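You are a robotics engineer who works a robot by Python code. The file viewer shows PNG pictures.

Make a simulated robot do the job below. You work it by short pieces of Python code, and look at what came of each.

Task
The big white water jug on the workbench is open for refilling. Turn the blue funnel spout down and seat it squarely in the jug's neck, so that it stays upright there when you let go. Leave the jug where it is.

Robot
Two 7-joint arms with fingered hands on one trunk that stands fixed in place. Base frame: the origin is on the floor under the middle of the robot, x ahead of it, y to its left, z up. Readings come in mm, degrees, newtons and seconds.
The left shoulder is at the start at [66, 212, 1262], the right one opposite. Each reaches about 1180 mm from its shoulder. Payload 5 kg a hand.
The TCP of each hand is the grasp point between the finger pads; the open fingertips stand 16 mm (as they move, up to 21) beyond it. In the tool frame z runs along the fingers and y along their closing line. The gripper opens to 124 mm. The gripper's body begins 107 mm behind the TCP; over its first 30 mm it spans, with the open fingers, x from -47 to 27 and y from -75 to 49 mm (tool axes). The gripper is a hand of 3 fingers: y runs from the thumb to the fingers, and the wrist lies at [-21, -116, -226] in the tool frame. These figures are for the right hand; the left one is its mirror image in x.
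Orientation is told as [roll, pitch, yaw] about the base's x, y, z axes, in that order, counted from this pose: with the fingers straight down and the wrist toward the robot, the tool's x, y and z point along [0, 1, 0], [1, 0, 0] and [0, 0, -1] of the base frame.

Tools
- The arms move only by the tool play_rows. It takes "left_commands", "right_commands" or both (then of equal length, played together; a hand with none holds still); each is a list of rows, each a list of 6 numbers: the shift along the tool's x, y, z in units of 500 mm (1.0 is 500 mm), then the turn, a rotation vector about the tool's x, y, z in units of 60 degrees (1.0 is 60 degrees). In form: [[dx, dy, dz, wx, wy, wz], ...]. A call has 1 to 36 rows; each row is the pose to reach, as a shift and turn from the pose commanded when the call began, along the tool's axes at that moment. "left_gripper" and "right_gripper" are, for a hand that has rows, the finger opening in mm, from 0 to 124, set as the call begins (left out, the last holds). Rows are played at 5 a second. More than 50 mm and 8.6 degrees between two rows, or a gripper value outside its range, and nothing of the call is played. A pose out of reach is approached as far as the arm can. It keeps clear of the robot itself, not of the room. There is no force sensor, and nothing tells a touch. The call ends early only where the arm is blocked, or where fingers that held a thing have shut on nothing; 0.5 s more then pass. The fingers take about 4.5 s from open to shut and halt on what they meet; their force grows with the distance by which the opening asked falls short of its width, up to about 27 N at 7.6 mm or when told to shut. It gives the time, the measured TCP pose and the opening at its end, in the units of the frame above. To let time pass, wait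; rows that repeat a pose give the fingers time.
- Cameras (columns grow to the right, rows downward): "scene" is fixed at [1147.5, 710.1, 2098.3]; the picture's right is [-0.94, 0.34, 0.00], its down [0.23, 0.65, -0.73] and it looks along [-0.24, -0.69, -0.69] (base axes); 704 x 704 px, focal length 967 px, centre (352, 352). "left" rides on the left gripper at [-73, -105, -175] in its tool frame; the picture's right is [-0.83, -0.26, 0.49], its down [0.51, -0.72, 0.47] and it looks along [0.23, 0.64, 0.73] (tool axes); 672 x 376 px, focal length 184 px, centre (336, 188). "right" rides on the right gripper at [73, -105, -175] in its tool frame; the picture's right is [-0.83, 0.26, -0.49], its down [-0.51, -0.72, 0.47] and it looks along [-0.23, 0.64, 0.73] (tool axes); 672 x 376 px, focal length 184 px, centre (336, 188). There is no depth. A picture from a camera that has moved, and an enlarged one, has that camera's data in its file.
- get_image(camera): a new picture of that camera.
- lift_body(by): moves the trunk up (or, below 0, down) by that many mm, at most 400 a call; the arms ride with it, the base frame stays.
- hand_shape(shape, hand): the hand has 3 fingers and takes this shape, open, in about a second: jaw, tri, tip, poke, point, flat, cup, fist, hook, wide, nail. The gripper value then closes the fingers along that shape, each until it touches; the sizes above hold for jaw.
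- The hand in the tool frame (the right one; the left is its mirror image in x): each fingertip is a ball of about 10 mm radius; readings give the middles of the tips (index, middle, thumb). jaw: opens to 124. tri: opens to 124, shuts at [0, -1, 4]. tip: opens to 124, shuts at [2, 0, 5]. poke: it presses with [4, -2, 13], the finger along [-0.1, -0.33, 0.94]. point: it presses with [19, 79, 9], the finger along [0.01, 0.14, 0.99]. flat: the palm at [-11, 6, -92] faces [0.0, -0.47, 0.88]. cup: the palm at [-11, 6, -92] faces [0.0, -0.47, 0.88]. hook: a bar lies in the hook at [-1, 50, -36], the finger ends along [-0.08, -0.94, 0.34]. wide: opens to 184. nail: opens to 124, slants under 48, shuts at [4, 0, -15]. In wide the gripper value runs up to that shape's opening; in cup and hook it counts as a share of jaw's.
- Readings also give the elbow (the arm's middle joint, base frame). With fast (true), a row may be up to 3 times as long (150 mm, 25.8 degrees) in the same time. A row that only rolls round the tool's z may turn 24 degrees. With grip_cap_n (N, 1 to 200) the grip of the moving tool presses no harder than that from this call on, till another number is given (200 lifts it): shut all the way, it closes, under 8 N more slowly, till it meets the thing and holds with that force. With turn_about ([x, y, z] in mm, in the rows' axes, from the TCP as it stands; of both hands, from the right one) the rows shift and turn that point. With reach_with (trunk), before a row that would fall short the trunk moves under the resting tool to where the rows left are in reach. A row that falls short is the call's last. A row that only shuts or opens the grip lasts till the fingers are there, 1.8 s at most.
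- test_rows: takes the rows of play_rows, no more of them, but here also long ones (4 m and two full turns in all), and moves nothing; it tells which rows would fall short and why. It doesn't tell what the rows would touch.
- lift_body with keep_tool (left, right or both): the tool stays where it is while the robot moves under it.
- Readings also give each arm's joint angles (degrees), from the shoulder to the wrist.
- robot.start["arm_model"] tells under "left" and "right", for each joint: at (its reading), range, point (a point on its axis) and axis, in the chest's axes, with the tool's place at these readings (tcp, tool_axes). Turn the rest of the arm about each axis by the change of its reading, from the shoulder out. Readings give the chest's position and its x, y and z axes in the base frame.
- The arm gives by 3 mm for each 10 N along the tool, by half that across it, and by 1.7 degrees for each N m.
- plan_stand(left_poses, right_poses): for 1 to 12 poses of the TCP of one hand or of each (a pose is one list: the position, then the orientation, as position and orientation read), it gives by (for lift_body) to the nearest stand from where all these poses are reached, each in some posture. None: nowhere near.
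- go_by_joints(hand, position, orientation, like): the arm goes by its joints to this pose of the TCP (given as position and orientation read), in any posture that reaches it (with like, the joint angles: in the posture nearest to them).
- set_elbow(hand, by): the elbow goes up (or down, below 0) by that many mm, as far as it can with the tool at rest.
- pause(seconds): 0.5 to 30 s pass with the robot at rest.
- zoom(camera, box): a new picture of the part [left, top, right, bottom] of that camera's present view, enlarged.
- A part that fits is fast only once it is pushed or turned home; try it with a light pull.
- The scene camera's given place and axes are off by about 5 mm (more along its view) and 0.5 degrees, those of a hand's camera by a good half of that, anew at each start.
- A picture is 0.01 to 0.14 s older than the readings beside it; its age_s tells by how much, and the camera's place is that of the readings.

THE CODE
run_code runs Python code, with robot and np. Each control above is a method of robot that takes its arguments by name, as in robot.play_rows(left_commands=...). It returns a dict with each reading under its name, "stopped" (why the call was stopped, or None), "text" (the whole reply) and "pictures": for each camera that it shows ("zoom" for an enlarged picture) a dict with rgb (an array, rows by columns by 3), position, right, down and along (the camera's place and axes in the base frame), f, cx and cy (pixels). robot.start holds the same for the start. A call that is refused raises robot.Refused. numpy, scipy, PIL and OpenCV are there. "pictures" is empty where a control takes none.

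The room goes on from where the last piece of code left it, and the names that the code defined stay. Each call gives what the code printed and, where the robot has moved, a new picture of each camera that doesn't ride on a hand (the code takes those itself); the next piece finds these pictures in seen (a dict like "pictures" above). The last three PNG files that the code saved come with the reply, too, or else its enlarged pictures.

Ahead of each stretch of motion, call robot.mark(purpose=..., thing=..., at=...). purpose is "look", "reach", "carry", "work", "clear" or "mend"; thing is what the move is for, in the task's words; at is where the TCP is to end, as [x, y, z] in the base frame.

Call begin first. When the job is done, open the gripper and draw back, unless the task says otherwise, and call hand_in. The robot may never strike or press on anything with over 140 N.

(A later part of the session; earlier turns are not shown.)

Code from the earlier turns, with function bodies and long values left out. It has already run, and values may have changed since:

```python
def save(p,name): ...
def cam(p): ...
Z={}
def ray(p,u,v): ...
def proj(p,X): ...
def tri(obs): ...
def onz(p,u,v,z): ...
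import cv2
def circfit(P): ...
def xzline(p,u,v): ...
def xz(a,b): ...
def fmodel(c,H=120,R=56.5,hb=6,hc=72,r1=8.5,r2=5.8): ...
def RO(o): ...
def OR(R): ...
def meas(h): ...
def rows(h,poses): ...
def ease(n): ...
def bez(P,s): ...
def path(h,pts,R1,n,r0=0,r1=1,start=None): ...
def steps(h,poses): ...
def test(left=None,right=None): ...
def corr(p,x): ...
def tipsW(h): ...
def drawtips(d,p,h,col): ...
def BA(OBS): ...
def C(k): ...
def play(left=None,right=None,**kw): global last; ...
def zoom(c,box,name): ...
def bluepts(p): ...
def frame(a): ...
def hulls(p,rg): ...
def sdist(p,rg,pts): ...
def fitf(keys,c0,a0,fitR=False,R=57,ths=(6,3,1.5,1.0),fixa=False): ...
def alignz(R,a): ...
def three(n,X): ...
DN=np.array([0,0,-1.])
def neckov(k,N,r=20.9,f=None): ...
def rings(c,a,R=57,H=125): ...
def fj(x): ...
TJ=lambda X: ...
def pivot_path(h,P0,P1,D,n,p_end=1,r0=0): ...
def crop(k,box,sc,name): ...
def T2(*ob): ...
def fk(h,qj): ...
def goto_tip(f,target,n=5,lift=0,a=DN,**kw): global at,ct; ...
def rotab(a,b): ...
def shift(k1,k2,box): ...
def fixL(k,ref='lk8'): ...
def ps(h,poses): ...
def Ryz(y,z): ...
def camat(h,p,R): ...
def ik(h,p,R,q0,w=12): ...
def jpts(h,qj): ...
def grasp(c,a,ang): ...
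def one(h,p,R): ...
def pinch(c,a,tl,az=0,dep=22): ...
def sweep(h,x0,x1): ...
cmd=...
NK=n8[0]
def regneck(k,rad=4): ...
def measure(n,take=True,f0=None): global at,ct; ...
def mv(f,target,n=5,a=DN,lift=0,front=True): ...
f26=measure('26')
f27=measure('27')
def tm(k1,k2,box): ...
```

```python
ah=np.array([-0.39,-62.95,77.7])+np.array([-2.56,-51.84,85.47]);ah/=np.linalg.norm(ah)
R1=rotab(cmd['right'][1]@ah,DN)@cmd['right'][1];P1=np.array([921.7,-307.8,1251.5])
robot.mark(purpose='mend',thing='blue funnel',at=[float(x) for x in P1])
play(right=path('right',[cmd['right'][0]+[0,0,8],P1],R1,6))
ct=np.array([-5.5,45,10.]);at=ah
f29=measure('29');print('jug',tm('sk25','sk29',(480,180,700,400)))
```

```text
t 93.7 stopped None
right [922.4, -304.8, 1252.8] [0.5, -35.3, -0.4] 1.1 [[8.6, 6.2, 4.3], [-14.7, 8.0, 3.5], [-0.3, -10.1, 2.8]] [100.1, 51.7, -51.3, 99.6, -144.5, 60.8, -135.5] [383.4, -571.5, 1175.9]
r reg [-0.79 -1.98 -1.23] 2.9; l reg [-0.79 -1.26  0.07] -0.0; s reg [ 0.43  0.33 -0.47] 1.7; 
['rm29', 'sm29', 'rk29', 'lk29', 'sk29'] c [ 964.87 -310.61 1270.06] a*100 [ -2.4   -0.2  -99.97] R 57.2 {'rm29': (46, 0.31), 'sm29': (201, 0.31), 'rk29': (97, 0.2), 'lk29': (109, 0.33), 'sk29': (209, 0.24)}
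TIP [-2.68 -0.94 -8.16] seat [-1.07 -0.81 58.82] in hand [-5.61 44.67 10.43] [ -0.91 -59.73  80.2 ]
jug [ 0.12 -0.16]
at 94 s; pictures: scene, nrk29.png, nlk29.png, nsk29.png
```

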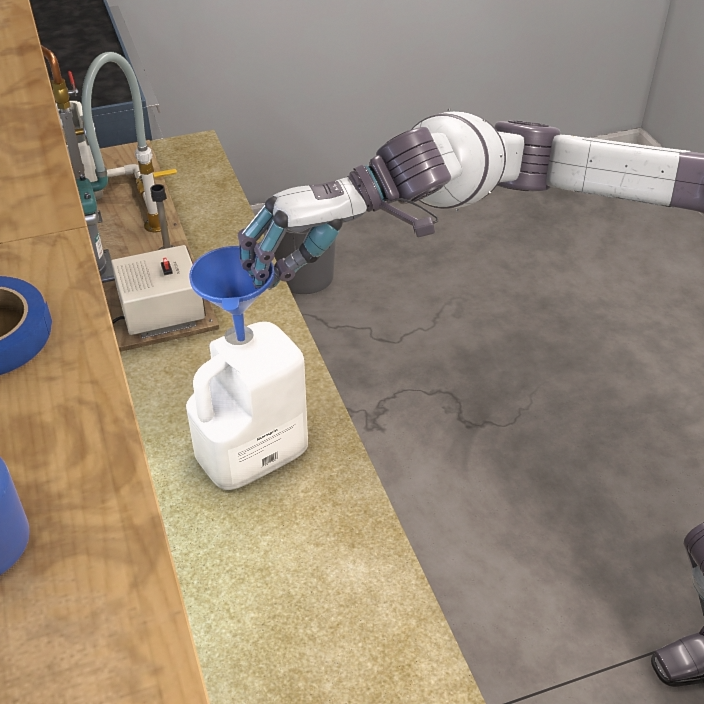

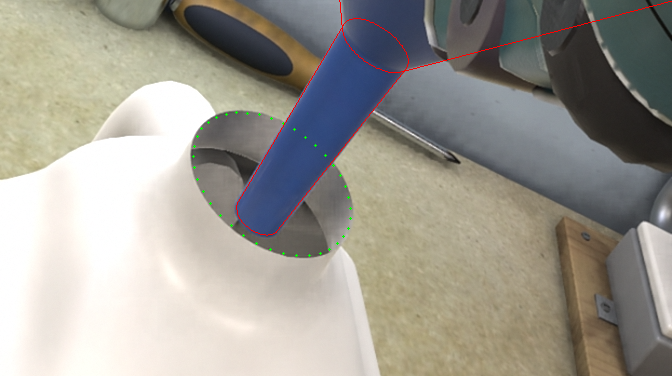

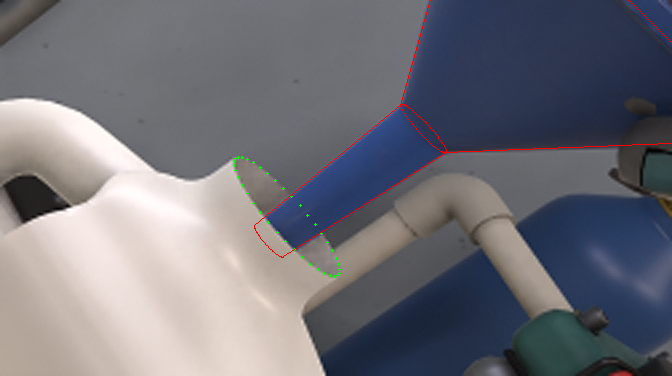

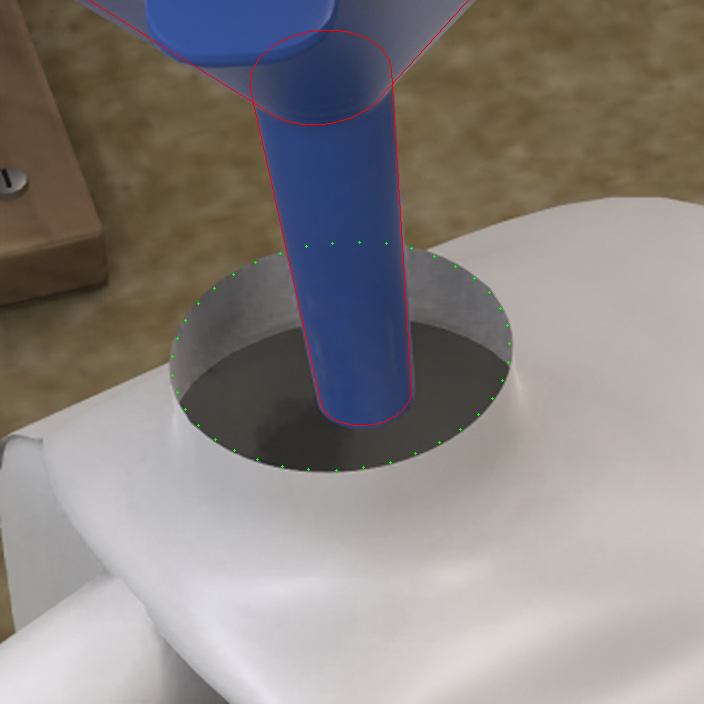

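```python
robot.mark(purpose='carry',thing='blue funnel',at=[float(x) for x in cmd['right'][0]-[0,0,4]])
aa=np.array([0,0.004,-1]);aa/=np.linalg.norm(aa)
mv(f29,[0,0,-11.2],n=5,a=aa)
f30=measure('30');print('shift in hand px',shift('rk29','rk30',(300,20,420,130)))
```

```text
t 95.6 stopped None
right [920.4, -304.7, 1250.7] [1.0, -36.4, -0.8] 1.3 [[8.6, 6.2, 4.3], [-15.4, 9.7, 4.0], [1.2, -9.4, 2.6]] [99.1, 52.1, -51.0, 100.3, -145.9, 59.6, -134.2] [378.7, -573.2, 1172.0]
cmd [ 921.8  -307.5  1247.52]
r reg [-1.25 -3.39 -1.83] 2.3; l reg [-0.87 -1.44  0.12] 0.2; s reg [ 0.43  0.32 -0.47] 1.7; 
['rm30', 'sm30', 'rk30', 'lk30', 'sk30'] c [ 964.56 -310.24 1267.16] a*100 [ -2.17   1.   -99.97] R 57.2 {'rm30': (61, 0.46), 'sm30': (189, 0.31), 'rk30': (95, 0.21), 'lk30': (118, 0.42), 'sk30': (243, 0.25)}
TIP [ -2.69   0.93 -11.06] seat [-1.24  0.26 55.92] in hand [-5.15 45.37 12.92] [ -0.41 -61.08  79.18]
shift in hand px [-7.6   7.36]
at 96 s; pictures: scene, nrk30.png, nlk30.png, nsk30.png
```

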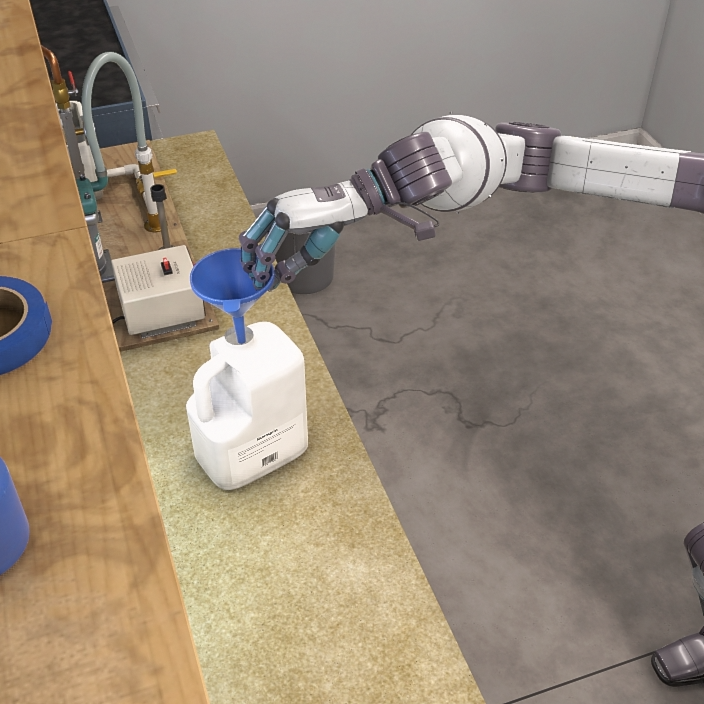

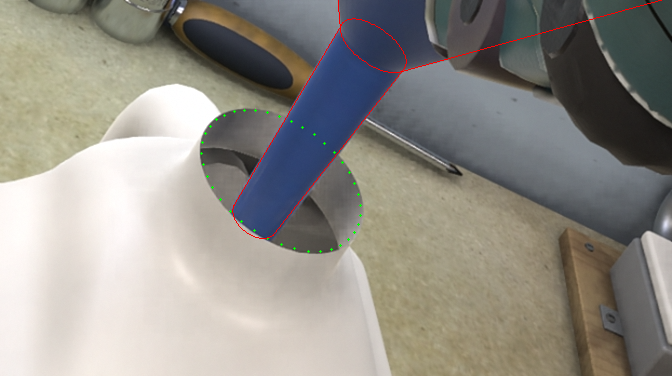

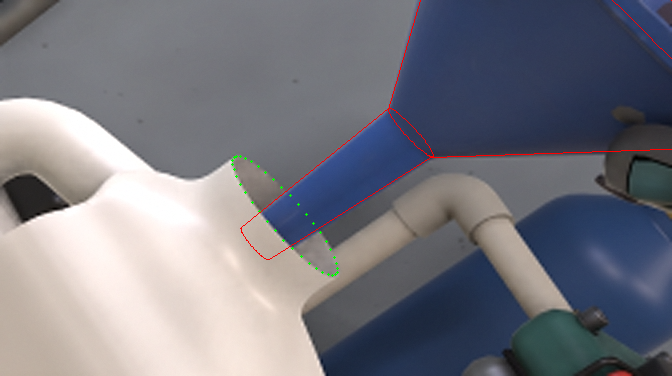

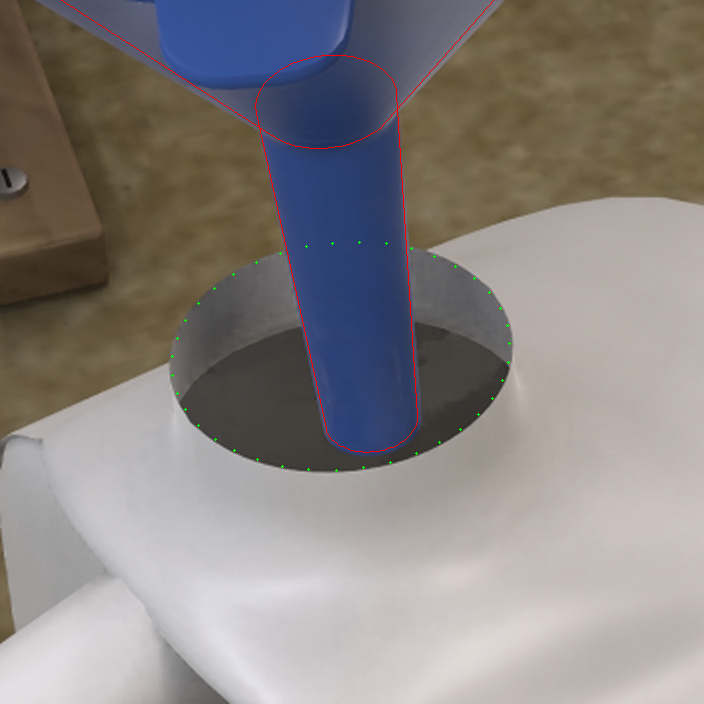

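```python
aa=np.array([0.004,0.005,-1]);aa/=np.linalg.norm(aa)
mv(f30,[0.5,0.2,-11.2],n=5,a=aa,lift=2)
f31=measure('31');print('shift in hand px',shift('rk30','rk31',(300,20,420,130)))
```

```text
t 96.7 stopped None
right [922.1, -305.4, 1249.5] [0.6, -37.7, -0.4] 1.3 [[8.6, 6.2, 4.3], [-15.4, 9.7, 4.0], [1.2, -9.4, 2.6]] [98.4, 52.4, -50.9, 100.8, -147.5, 58.6, -133.5] [373.8, -572.6, 1169.7]
cmd [ 922.22 -307.68 1246.26]
r reg [-1.02 -2.58 -1.92] 2.3; l reg [-0.91 -1.49  0.11] 0.3; s reg [ 0.43  0.32 -0.47] 1.7; 
['rm31', 'sm31', 'rk31', 'lk31', 'sk31'] c [ 964.22 -310.9  1266.69] a*100 [   0.27    0.92 -100.  ] R 57.2 {'rm31': (58, 0.44), 'sm31': (198, 0.29), 'rk31': (99, 0.2), 'lk31': (96, 0.29), 'sk31': (233, 0.21)}
TIP [  0.01   0.16 -11.56] seat [-0.17 -0.45 55.43] in hand [-5.33 43.86 12.13] [  0.09 -60.94  79.28]
shift in hand px [-1.44  0.7 ]
at 97 s; pictures: scene, nrk31.png, nlk31.png, nsk31.png
```

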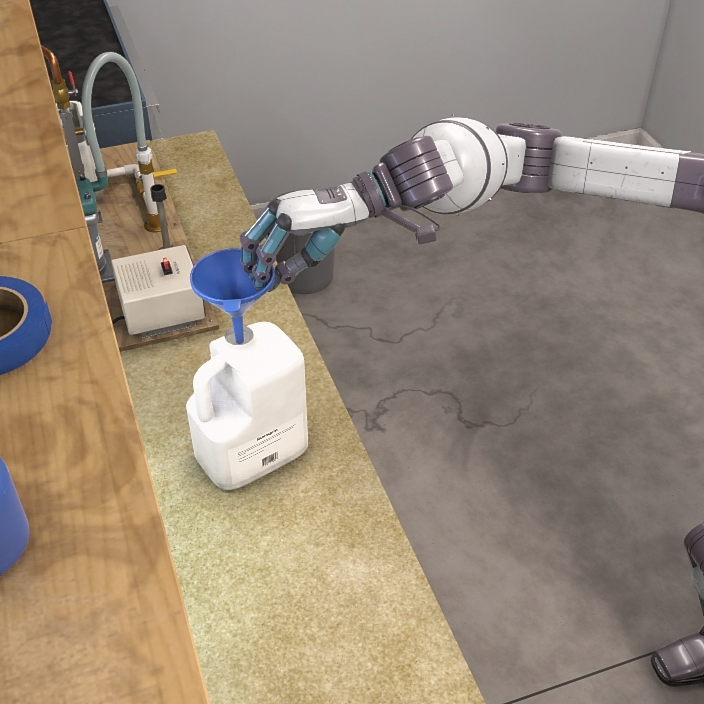

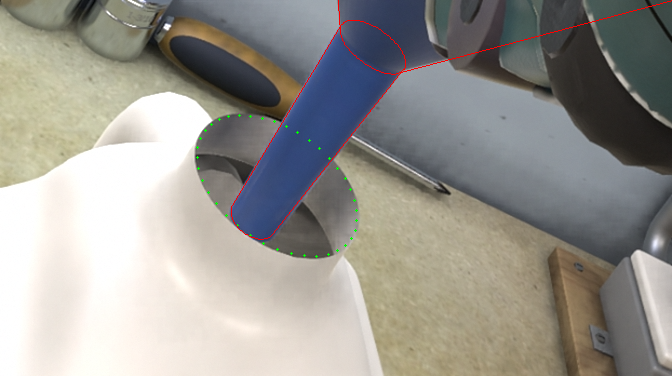

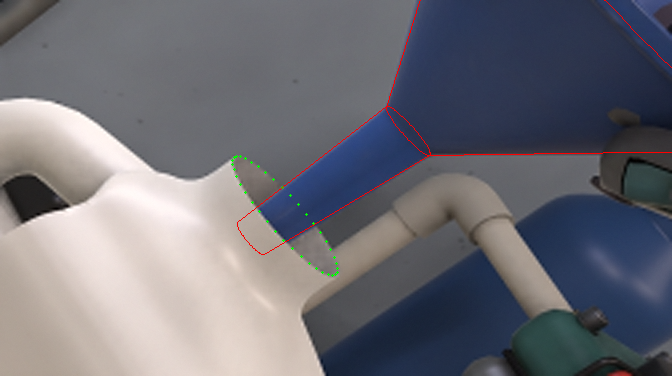

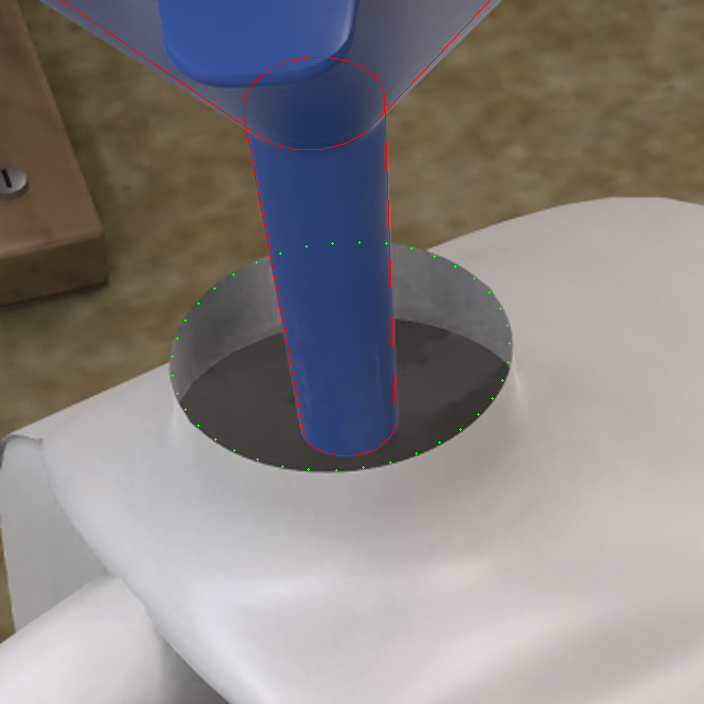

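```python
robot.mark(purpose='clear',thing='blue funnel',at=[800,-308,1390])
play(right=[cmd['right']]*6,right_gripper=8)
f32=measure('32')
save(Z['lm32'],'x32.png');save(Z['sm32'],'y32.png');save(Z['rm32'],'z32.png')
```

```text
t 98.7 stopped None
right [923.0, -304.4, 1249.2] [0.3, -38.2, -0.3] 9.9 [[7.8, 14.6, 4.7], [-15.2, 14.2, 3.5], [-0.2, -14.9, 2.9]] [98.1, 52.5, -50.9, 101.0, -148.1, 58.2, -133.3] [374.8, -572.8, 1165.5]
r reg [-1.01 -3.13 -1.28] 2.8; l reg [-0.65 -1.15  0.17] -0.6; s reg [ 0.43  0.32 -0.47] 1.7; 
['rm32', 'sm32', 'rk32', 'lk32', 'sk32'] c [ 967.05 -309.37 1267.46] a*100 [  1.15  -0.96 -99.99] R 57.2 {'rm32': (54, 0.43), 'sm32': (223, 0.37), 'rk32': (85, 0.26), 'lk32': (104, 0.26), 'sk32': (202, 0.22)}
TIP [  3.94  -0.64 -10.79] seat [ 3.17 -0.   56.21] in hand [-4.8  45.92 12.88] [ -1.37 -60.93  79.29]
at 99 s; pictures: scene, x32.png, y32.png, z32.png
```

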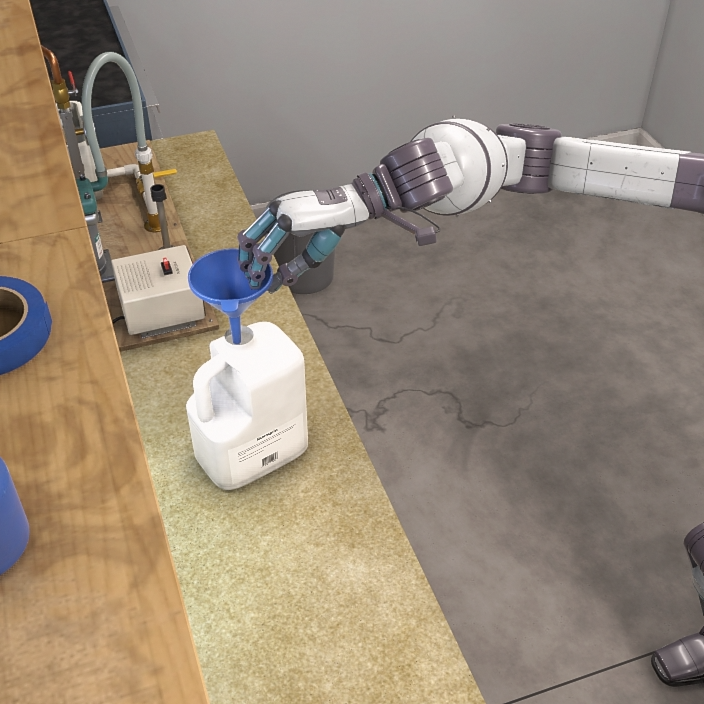

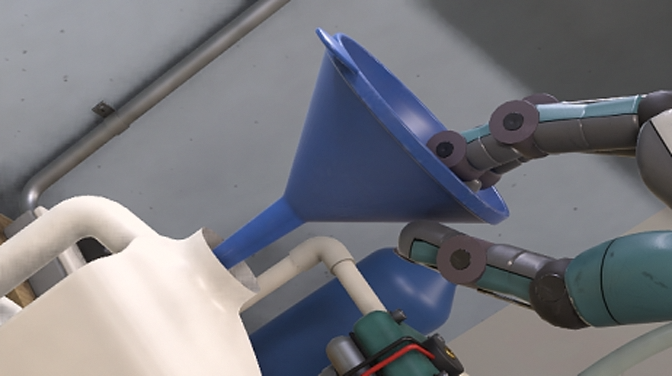

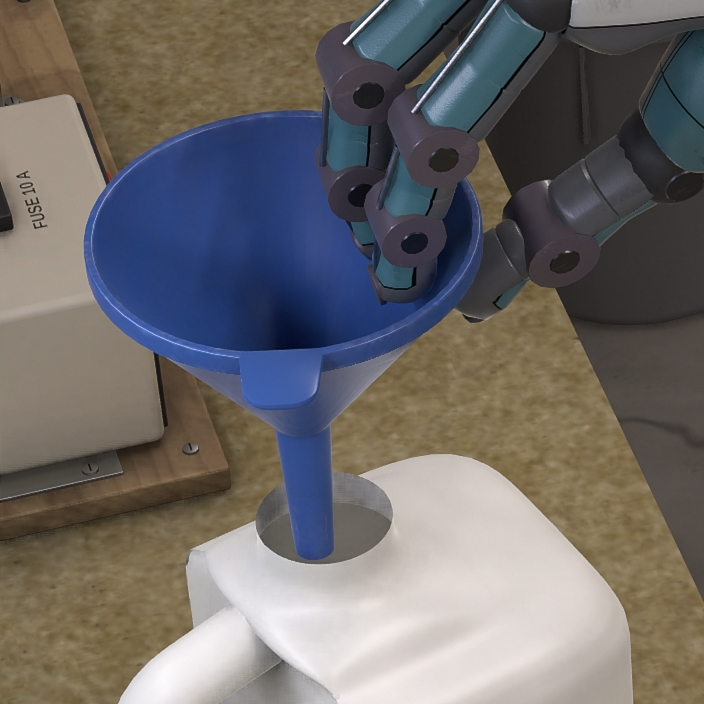

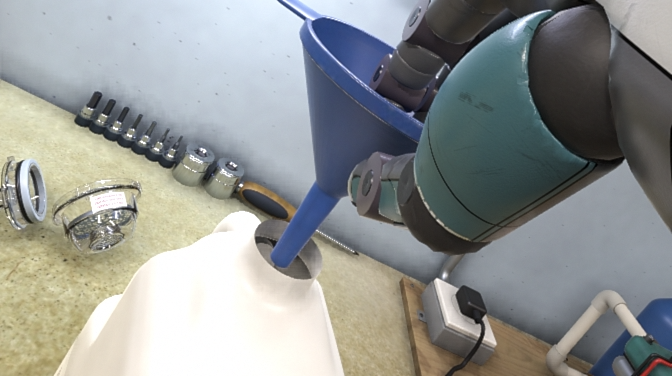

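```python
def gaps(f,n):
    pr,Rr=meas('right');sh=np.array([-1,-2.6,-1.7]);out=[]
    for X in tipsW('right')+sh:
        h=(X-f[0])@f[1];r=np.linalg.norm(X-f[0]-h*f[1]);out.append(round(float((r-(54.6-(h-5)*0.695))*0.821),1))
    return out
print(gaps(f32,'32'))
last=robot.pause(seconds=2)
f33=measure('33');print(gaps(f33,'33'),'moved px',tm('sm32','sm33',(200,330,350,420)),tm('sk32','sk33',(200,200,420,400)))
```

```text
[-12.9, -11.6, 15.4]
r reg [-1.   -3.15 -1.2 ] 2.8; l reg [-0.68 -1.25  0.22] -0.6; s reg [ 0.43  0.32 -0.46] 1.7; 
['rm33', 'sm33', 'rk33', 'lk33', 'sk33'] c [ 967.   -310.69 1266.92] a*100 [  1.2    0.34 -99.99] R 57.2 {'rm33': (51, 0.36), 'sm33': (211, 0.32), 'rk33': (90, 0.18), 'lk33': (97, 0.22), 'sk33': (217, 0.24)}
TIP [  3.96  -0.35 -11.32] seat [ 3.15 -0.57 55.67] in hand [-6.03 45.56 13.27] [ -0.07 -60.89  79.32]
[-12.9, -12.4, 15.1] moved px [-0.55 -0.4 ] [-0.1  0. ]
at 101 s; pictures: scene, nrk33.png, nlk33.png, nsk33.png
```

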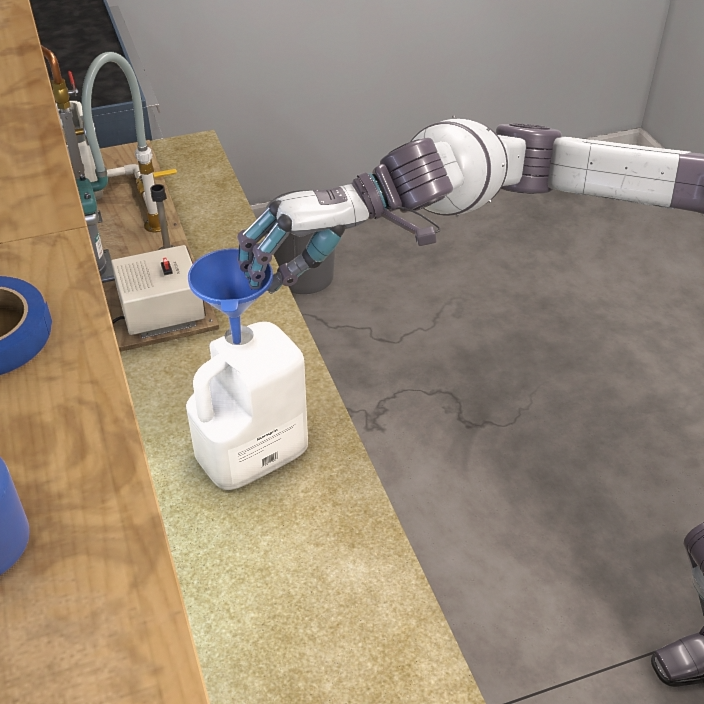

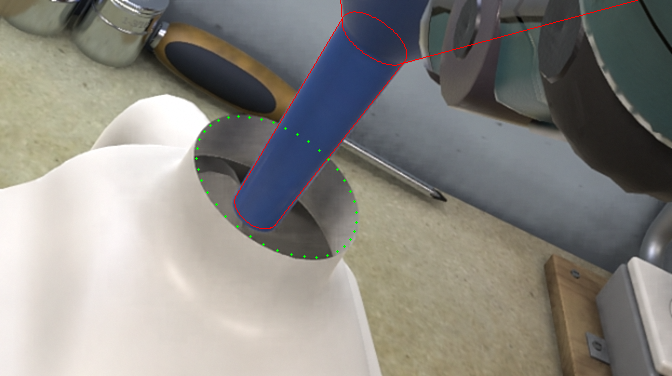

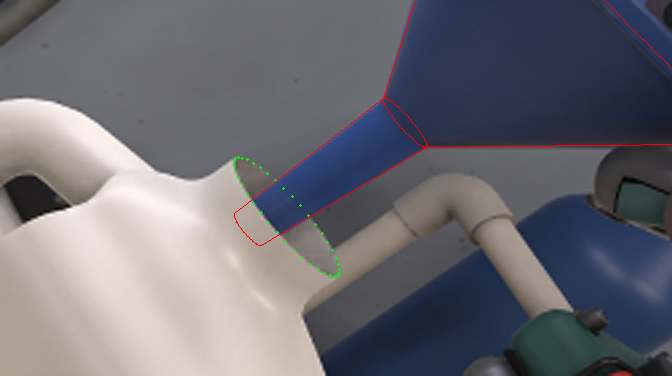

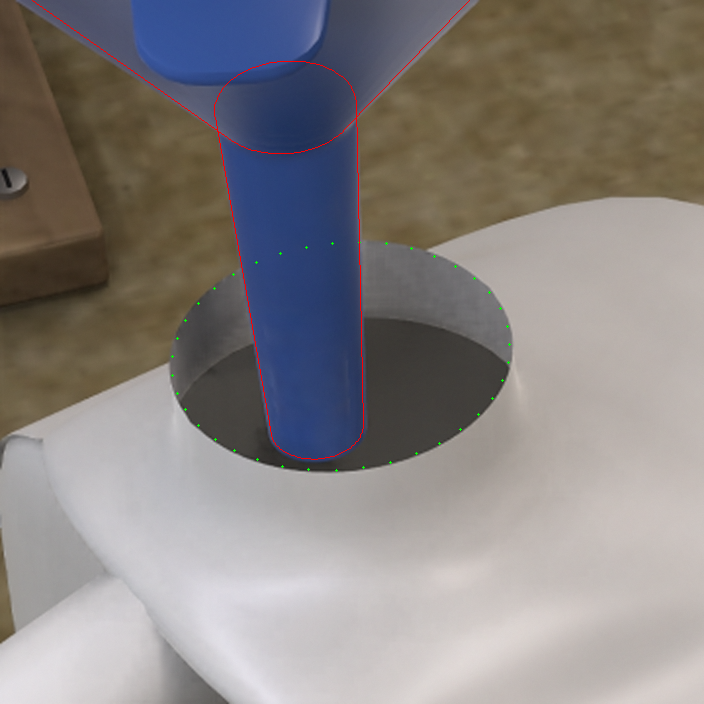

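```python
robot.mark(purpose='mend',thing='blue funnel',at=[float(x) for x in cmd['right'][0]+[-3,0,0]])
play(right=[cmd['right']]*4,right_gripper=0,grip_cap_n=8)
f34=measure('34');print(gaps(f34,'34'))
```

```text
t 102.3 stopped None
right [922.9, -304.6, 1249.3] [0.3, -38.2, -0.3] 2.2 [[8.6, 9.0, 3.7], [-16.0, 9.0, 4.9], [0.7, -10.6, 2.4]] [98.1, 52.5, -50.9, 101.0, -148.2, 58.2, -133.3] [374.8, -572.8, 1165.5]
r reg [-0.99 -3.12 -1.16] 3.0; l reg [-0.67 -1.11  0.09] -0.5; s reg [ 0.43  0.32 -0.46] 1.7; 
['rm34', 'sm34', 'rk34', 'lk34', 'sk34'] c [ 964.44 -311.72 1266.86] a*100 [  2.36   2.6  -99.94] R 57.2 {'rm34': (48, 0.36), 'sm34': (197, 0.24), 'rk34': (97, 0.17), 'lk34': (99, 0.18), 'sk34': (234, 0.25)}
TIP [  2.85   1.45 -11.31] seat [ 1.27 -0.29 55.64] in hand [-6.97 43.54 11.87] [  2.2  -59.96  80.  ]
[-9.0, -9.5, 8.8]
at 102 s; pictures: scene, nrk34.png, nlk34.png, nsk34.png
```

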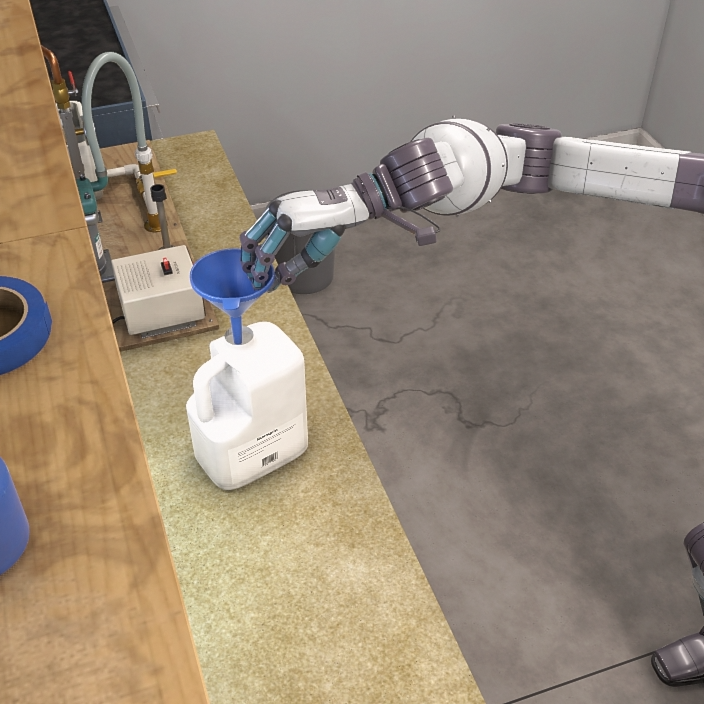

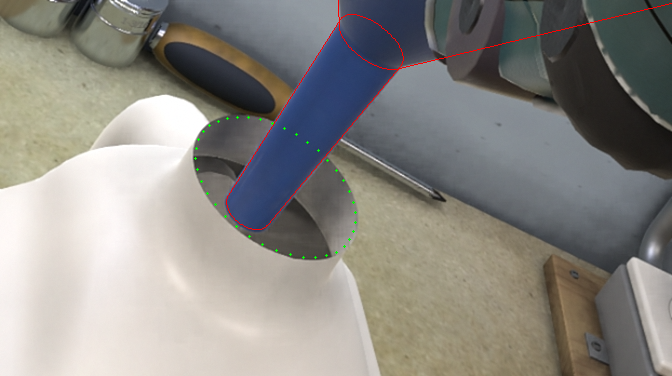

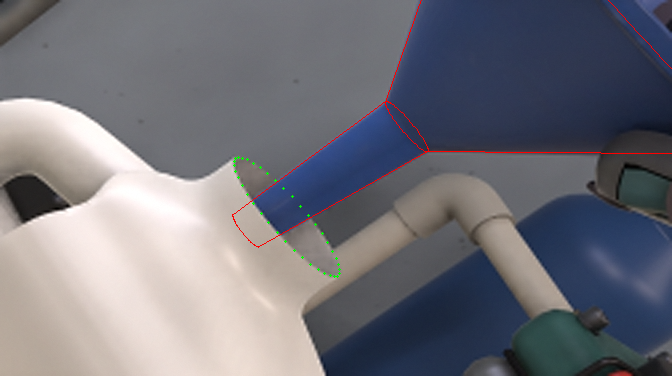

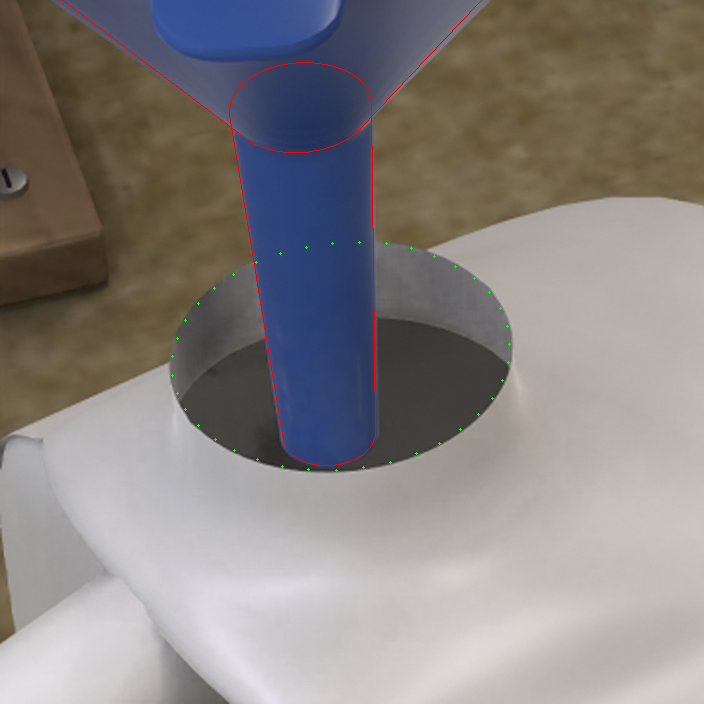

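```python
aa=np.array([0.010,0.007,-1]);aa/=np.linalg.norm(aa)
mv(f34,[-0.8,0.3,-11.1],n=5,a=aa,lift=4)
f35=measure('35');print(gaps(f35,'35'))
```

```text
t 103.6 stopped None
right [920.3, -303.9, 1249.1] [-0.5, -37.4, 0.3] 2.3 [[8.6, 9.0, 3.7], [-16.0, 9.0, 4.9], [0.7, -10.6, 2.4]] [98.7, 52.3, -51.2, 101.2, -147.6, 59.3, -134.0] [376.0, -571.8, 1171.2]
cmd [ 920.04 -306.77 1247.  ]
r reg [-0.74 -0.94 -2.47] 2.2; l reg [-0.64 -1.03  0.05] 1.2; s reg [ 0.43  0.33 -0.47] 1.7; 
['rm35', 'sm35', 'rk35', 'lk35', 'sk35'] c [ 962.96 -308.88 1267.57] a*100 [ -0.59   1.73 -99.98] R 57.2 {'rm35': (57, 0.28), 'sm35': (211, 0.33), 'rk35': (89, 0.24), 'lk35': (114, 0.33), 'sk35': (217, 0.23)}
TIP [ -2.32   3.2  -10.66] seat [-1.93  2.04 56.33] in hand [-5.11 45.09 11.26] [  2.42 -61.19  79.06]
[-8.0, -7.4, 10.3]
at 104 s; pictures: scene, nrk35.png, nlk35.png, nsk35.png
```

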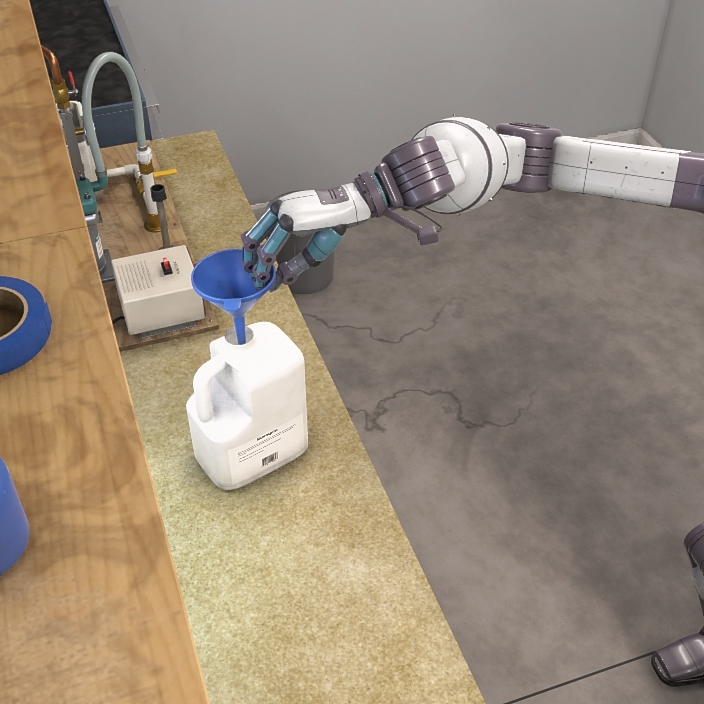

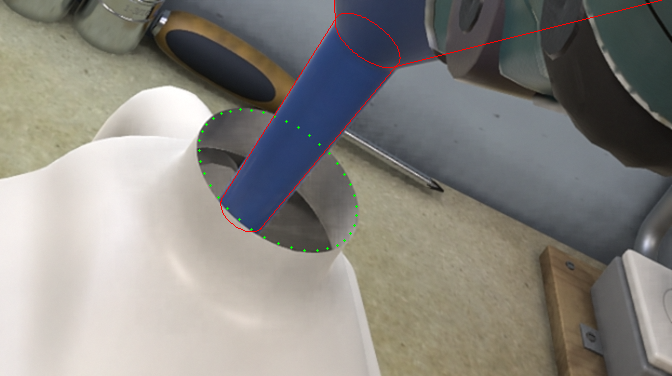

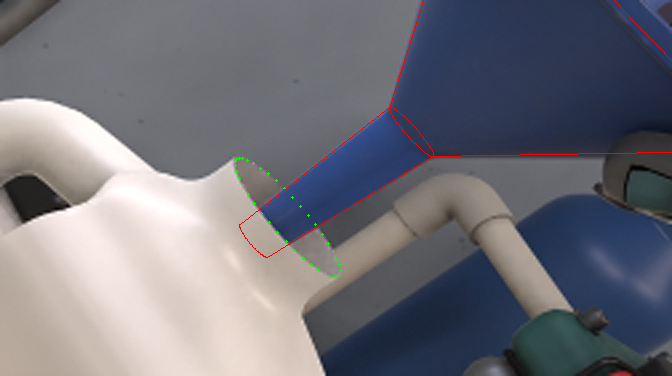

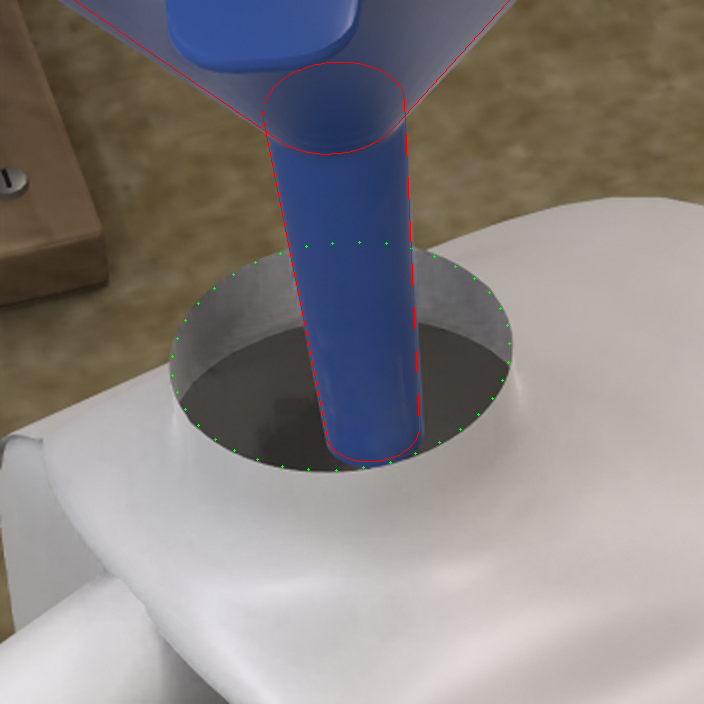

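```python
mv(f35,[-1.3,0.6,-11.1],n=4,a=None,lift=1.5)
f36=measure('36');tp=f36[0]+125*f36[1]-NK
if np.hypot(tp[0]+1,tp[1]-0.3)<1.8 and tp[2]<-10.5 and np.hypot(*f36[1][:2])<0.024:
    robot.mark(purpose='clear',thing='blue funnel',at=[800,-308,1390])
    play(right=[cmd['right']]*6,right_gripper=9)
    f37=measure('37');print(gaps(f37,'37'))
```

```text
t 104.5 stopped None
right [921.3, -306.3, 1249.4] [-0.5, -37.4, 0.3] 2.3 [[8.6, 9.0, 3.7], [-16.0, 9.0, 4.9], [0.7, -10.6, 2.4]] [98.7, 52.5, -51.2, 100.8, -147.4, 58.9, -134.2] [377.0, -575.7, 1170.0]
cmd [ 921.07 -309.37 1246.56]
r reg [-0.98 -2.19 -2.18] 2.4; l reg [-0.82 -1.37  0.14] 0.4; s reg [ 0.43  0.32 -0.47] 1.7; 
['rm36', 'sm36', 'rk36', 'lk36', 'sk36'] c [ 964.29 -312.36 1267.28] a*100 [ -0.43   3.05 -99.95] R 57.2 {'rm36': (53, 0.42), 'sm36': (193, 0.27), 'rk36': (96, 0.18), 'lk36': (110, 0.35), 'sk36': (219, 0.25)}
TIP [ -0.79   1.37 -10.91] seat [-0.5  -0.67 56.05] in hand [-6.18 44.99 11.94] [  3.74 -61.04  79.12]
at 105 s; pictures: scene, nrk36.png, nlk36.png, nsk36.png
```

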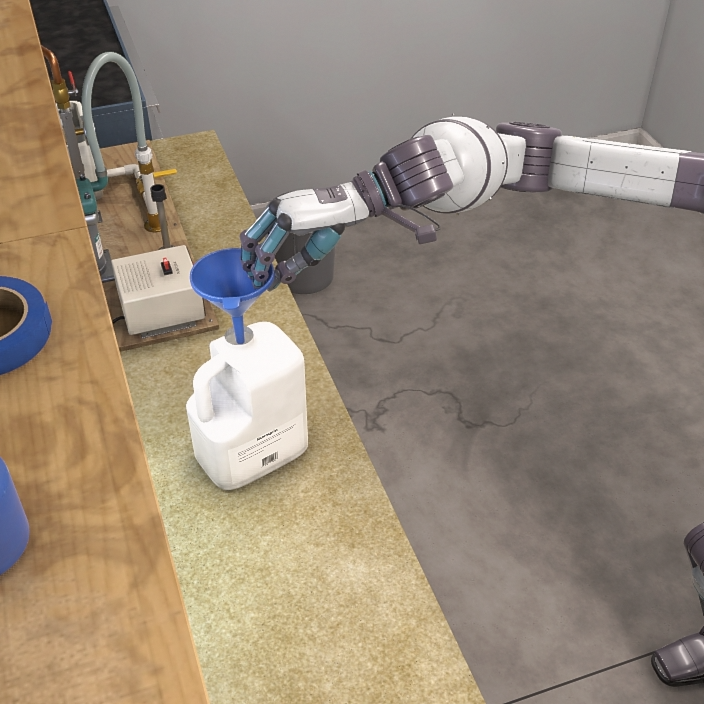

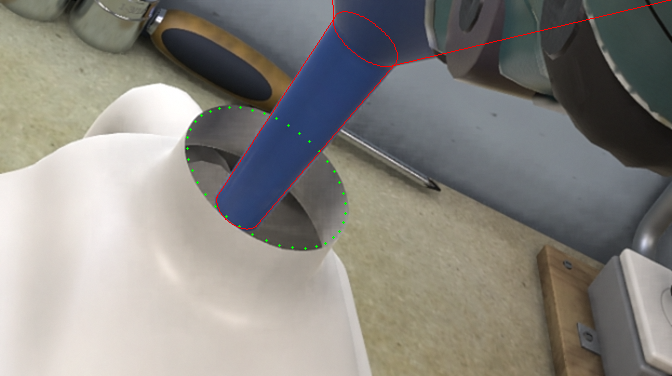

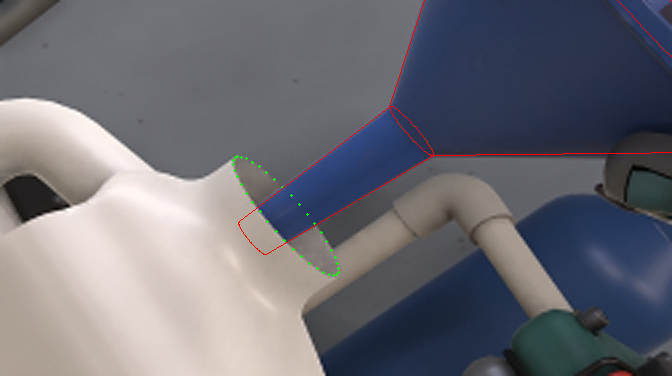

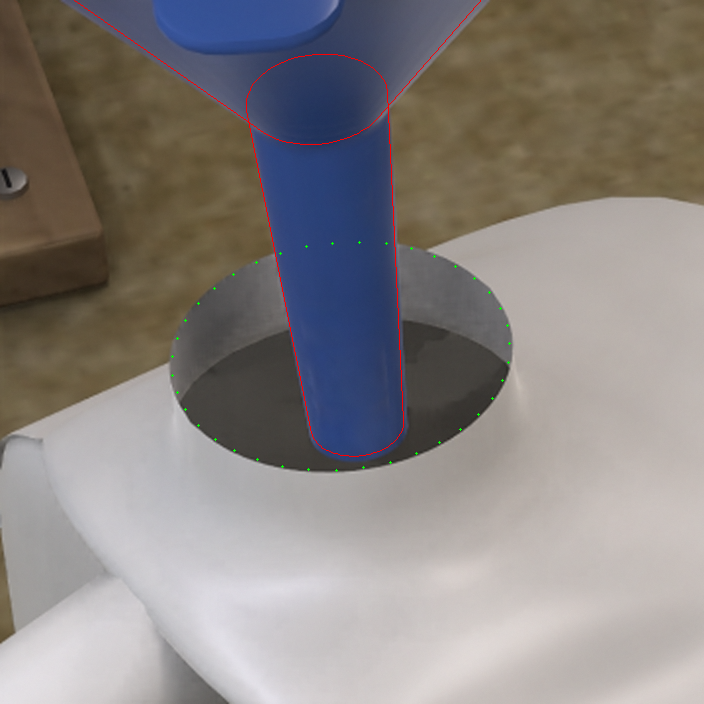

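```python
aa=np.array([0.003,0.006,-1]);aa/=np.linalg.norm(aa)
mv(f36,[-0.9,0.4,-11.0],n=4,a=aa,front=False)
f37=measure('37');tp=f37[0]+125*f37[1]-NK
if np.hypot(tp[0]+1,tp[1]-0.3)<2.2 and tp[2]<-10.3 and np.hypot(*f37[1][:2])<0.025:
    robot.mark(purpose='clear',thing='blue funnel',at=[800,-308,1390])
    play(right=[cmd['right']]*7,right_gripper=9)
    f38=measure('38');print(gaps(f38,'38'))
```

```text
t 105.5 stopped None
right [920.8, -305.0, 1248.1] [-2.2, -37.6, 1.3] 1.1 [[8.2, 10.3, 5.7], [-16.0, 9.0, 4.9], [0.7, -10.6, 2.4]] [98.8, 52.4, -51.6, 101.2, -148.2, 59.3, -134.7] [377.6, -573.0, 1170.8]
cmd [ 920.18 -307.72 1246.08]
r reg [-1.1  -1.96 -3.14] 1.9; l reg [-0.86 -1.46  0.15] 0.2; s reg [ 0.43  0.33 -0.47] 1.7; 
['rm37', 'sm37', 'rk37', 'lk37', 'sk37'] c [ 962.67 -312.08 1266.77] a*100 [  2.33   0.83 -99.97] R 57.2 {'rm37': (51, 0.41), 'sm37': (201, 0.3), 'rk37': (95, 0.13), 'lk37': (99, 0.2), 'sk37': (210, 0.25)}
TIP [  1.04  -1.12 -11.45] seat [-0.52 -1.68 55.53] in hand [-7.62 44.43 10.96] [  3.88 -59.13  80.55]
at 105 s; pictures: scene, nrk37.png, nlk37.png, nsk37.png
```

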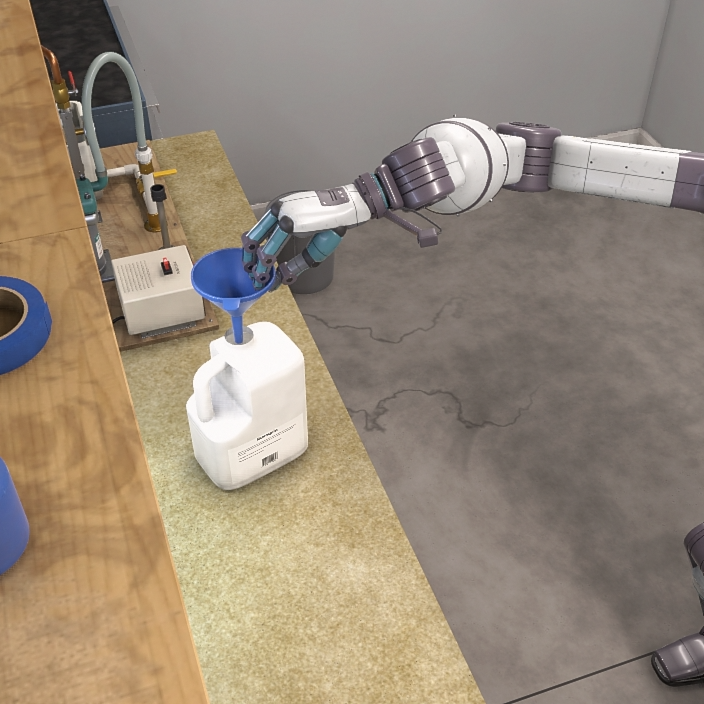

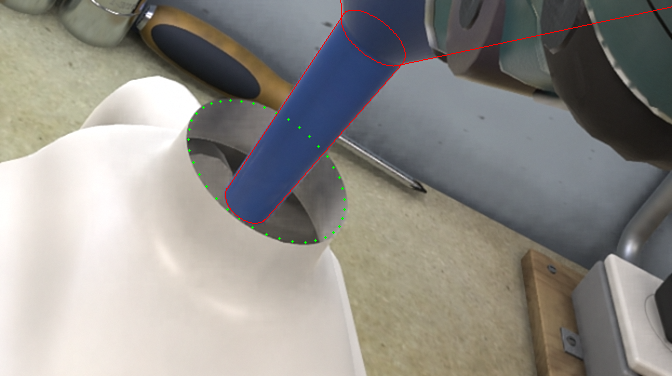

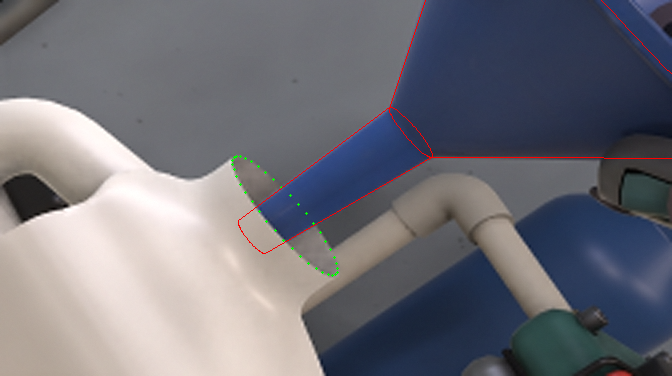

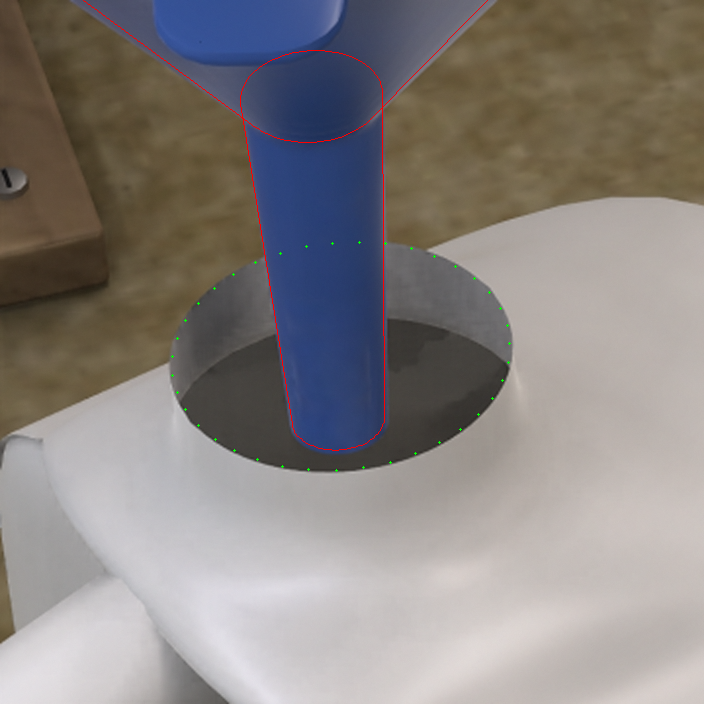

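```python
robot.mark(purpose='clear',thing='blue funnel',at=[800,-308,1390])
play(right=[cmd['right']]*8,right_gripper=9)
f38=measure('38');print(gaps(f38,'38'))
save(Z['lm38'],'x38.png');save(Z['sm38'],'y38.png')
```

```text
t 107.8 stopped None
right [921.3, -305.2, 1247.7] [-2.2, -37.6, 1.3] 10.0 [[7.1, 14.1, 5.2], [-16.5, 14.3, 6.0], [0.3, -16.1, 3.0]] [98.8, 52.4, -51.6, 101.2, -148.2, 59.3, -134.7] [377.6, -573.0, 1170.8]
r reg [-1.1  -1.91 -3.15] 1.9; l reg [-0.65 -1.19  0.2 ] -0.0; s reg [ 0.43  0.32 -0.47] 1.7; 
['rm38', 'sm38', 'rk38', 'lk38', 'sk38'] c [ 965.67 -311.55 1266.63] a*100 [   0.37    0.3  -100.  ] R 57.2 {'rm38': (55, 0.42), 'sm38': (196, 0.25), 'rk38': (97, 0.17), 'lk38': (98, 0.2), 'sk38': (218, 0.18)}
TIP [  1.58  -1.26 -11.62] seat [ 1.34 -1.46 55.38] in hand [-6.89 46.58 12.25] [  3.34 -60.72  79.39]
[-11.3, -11.5, 17.4]
at 108 s; pictures: scene, nsk38.png, x38.png, y38.png
```

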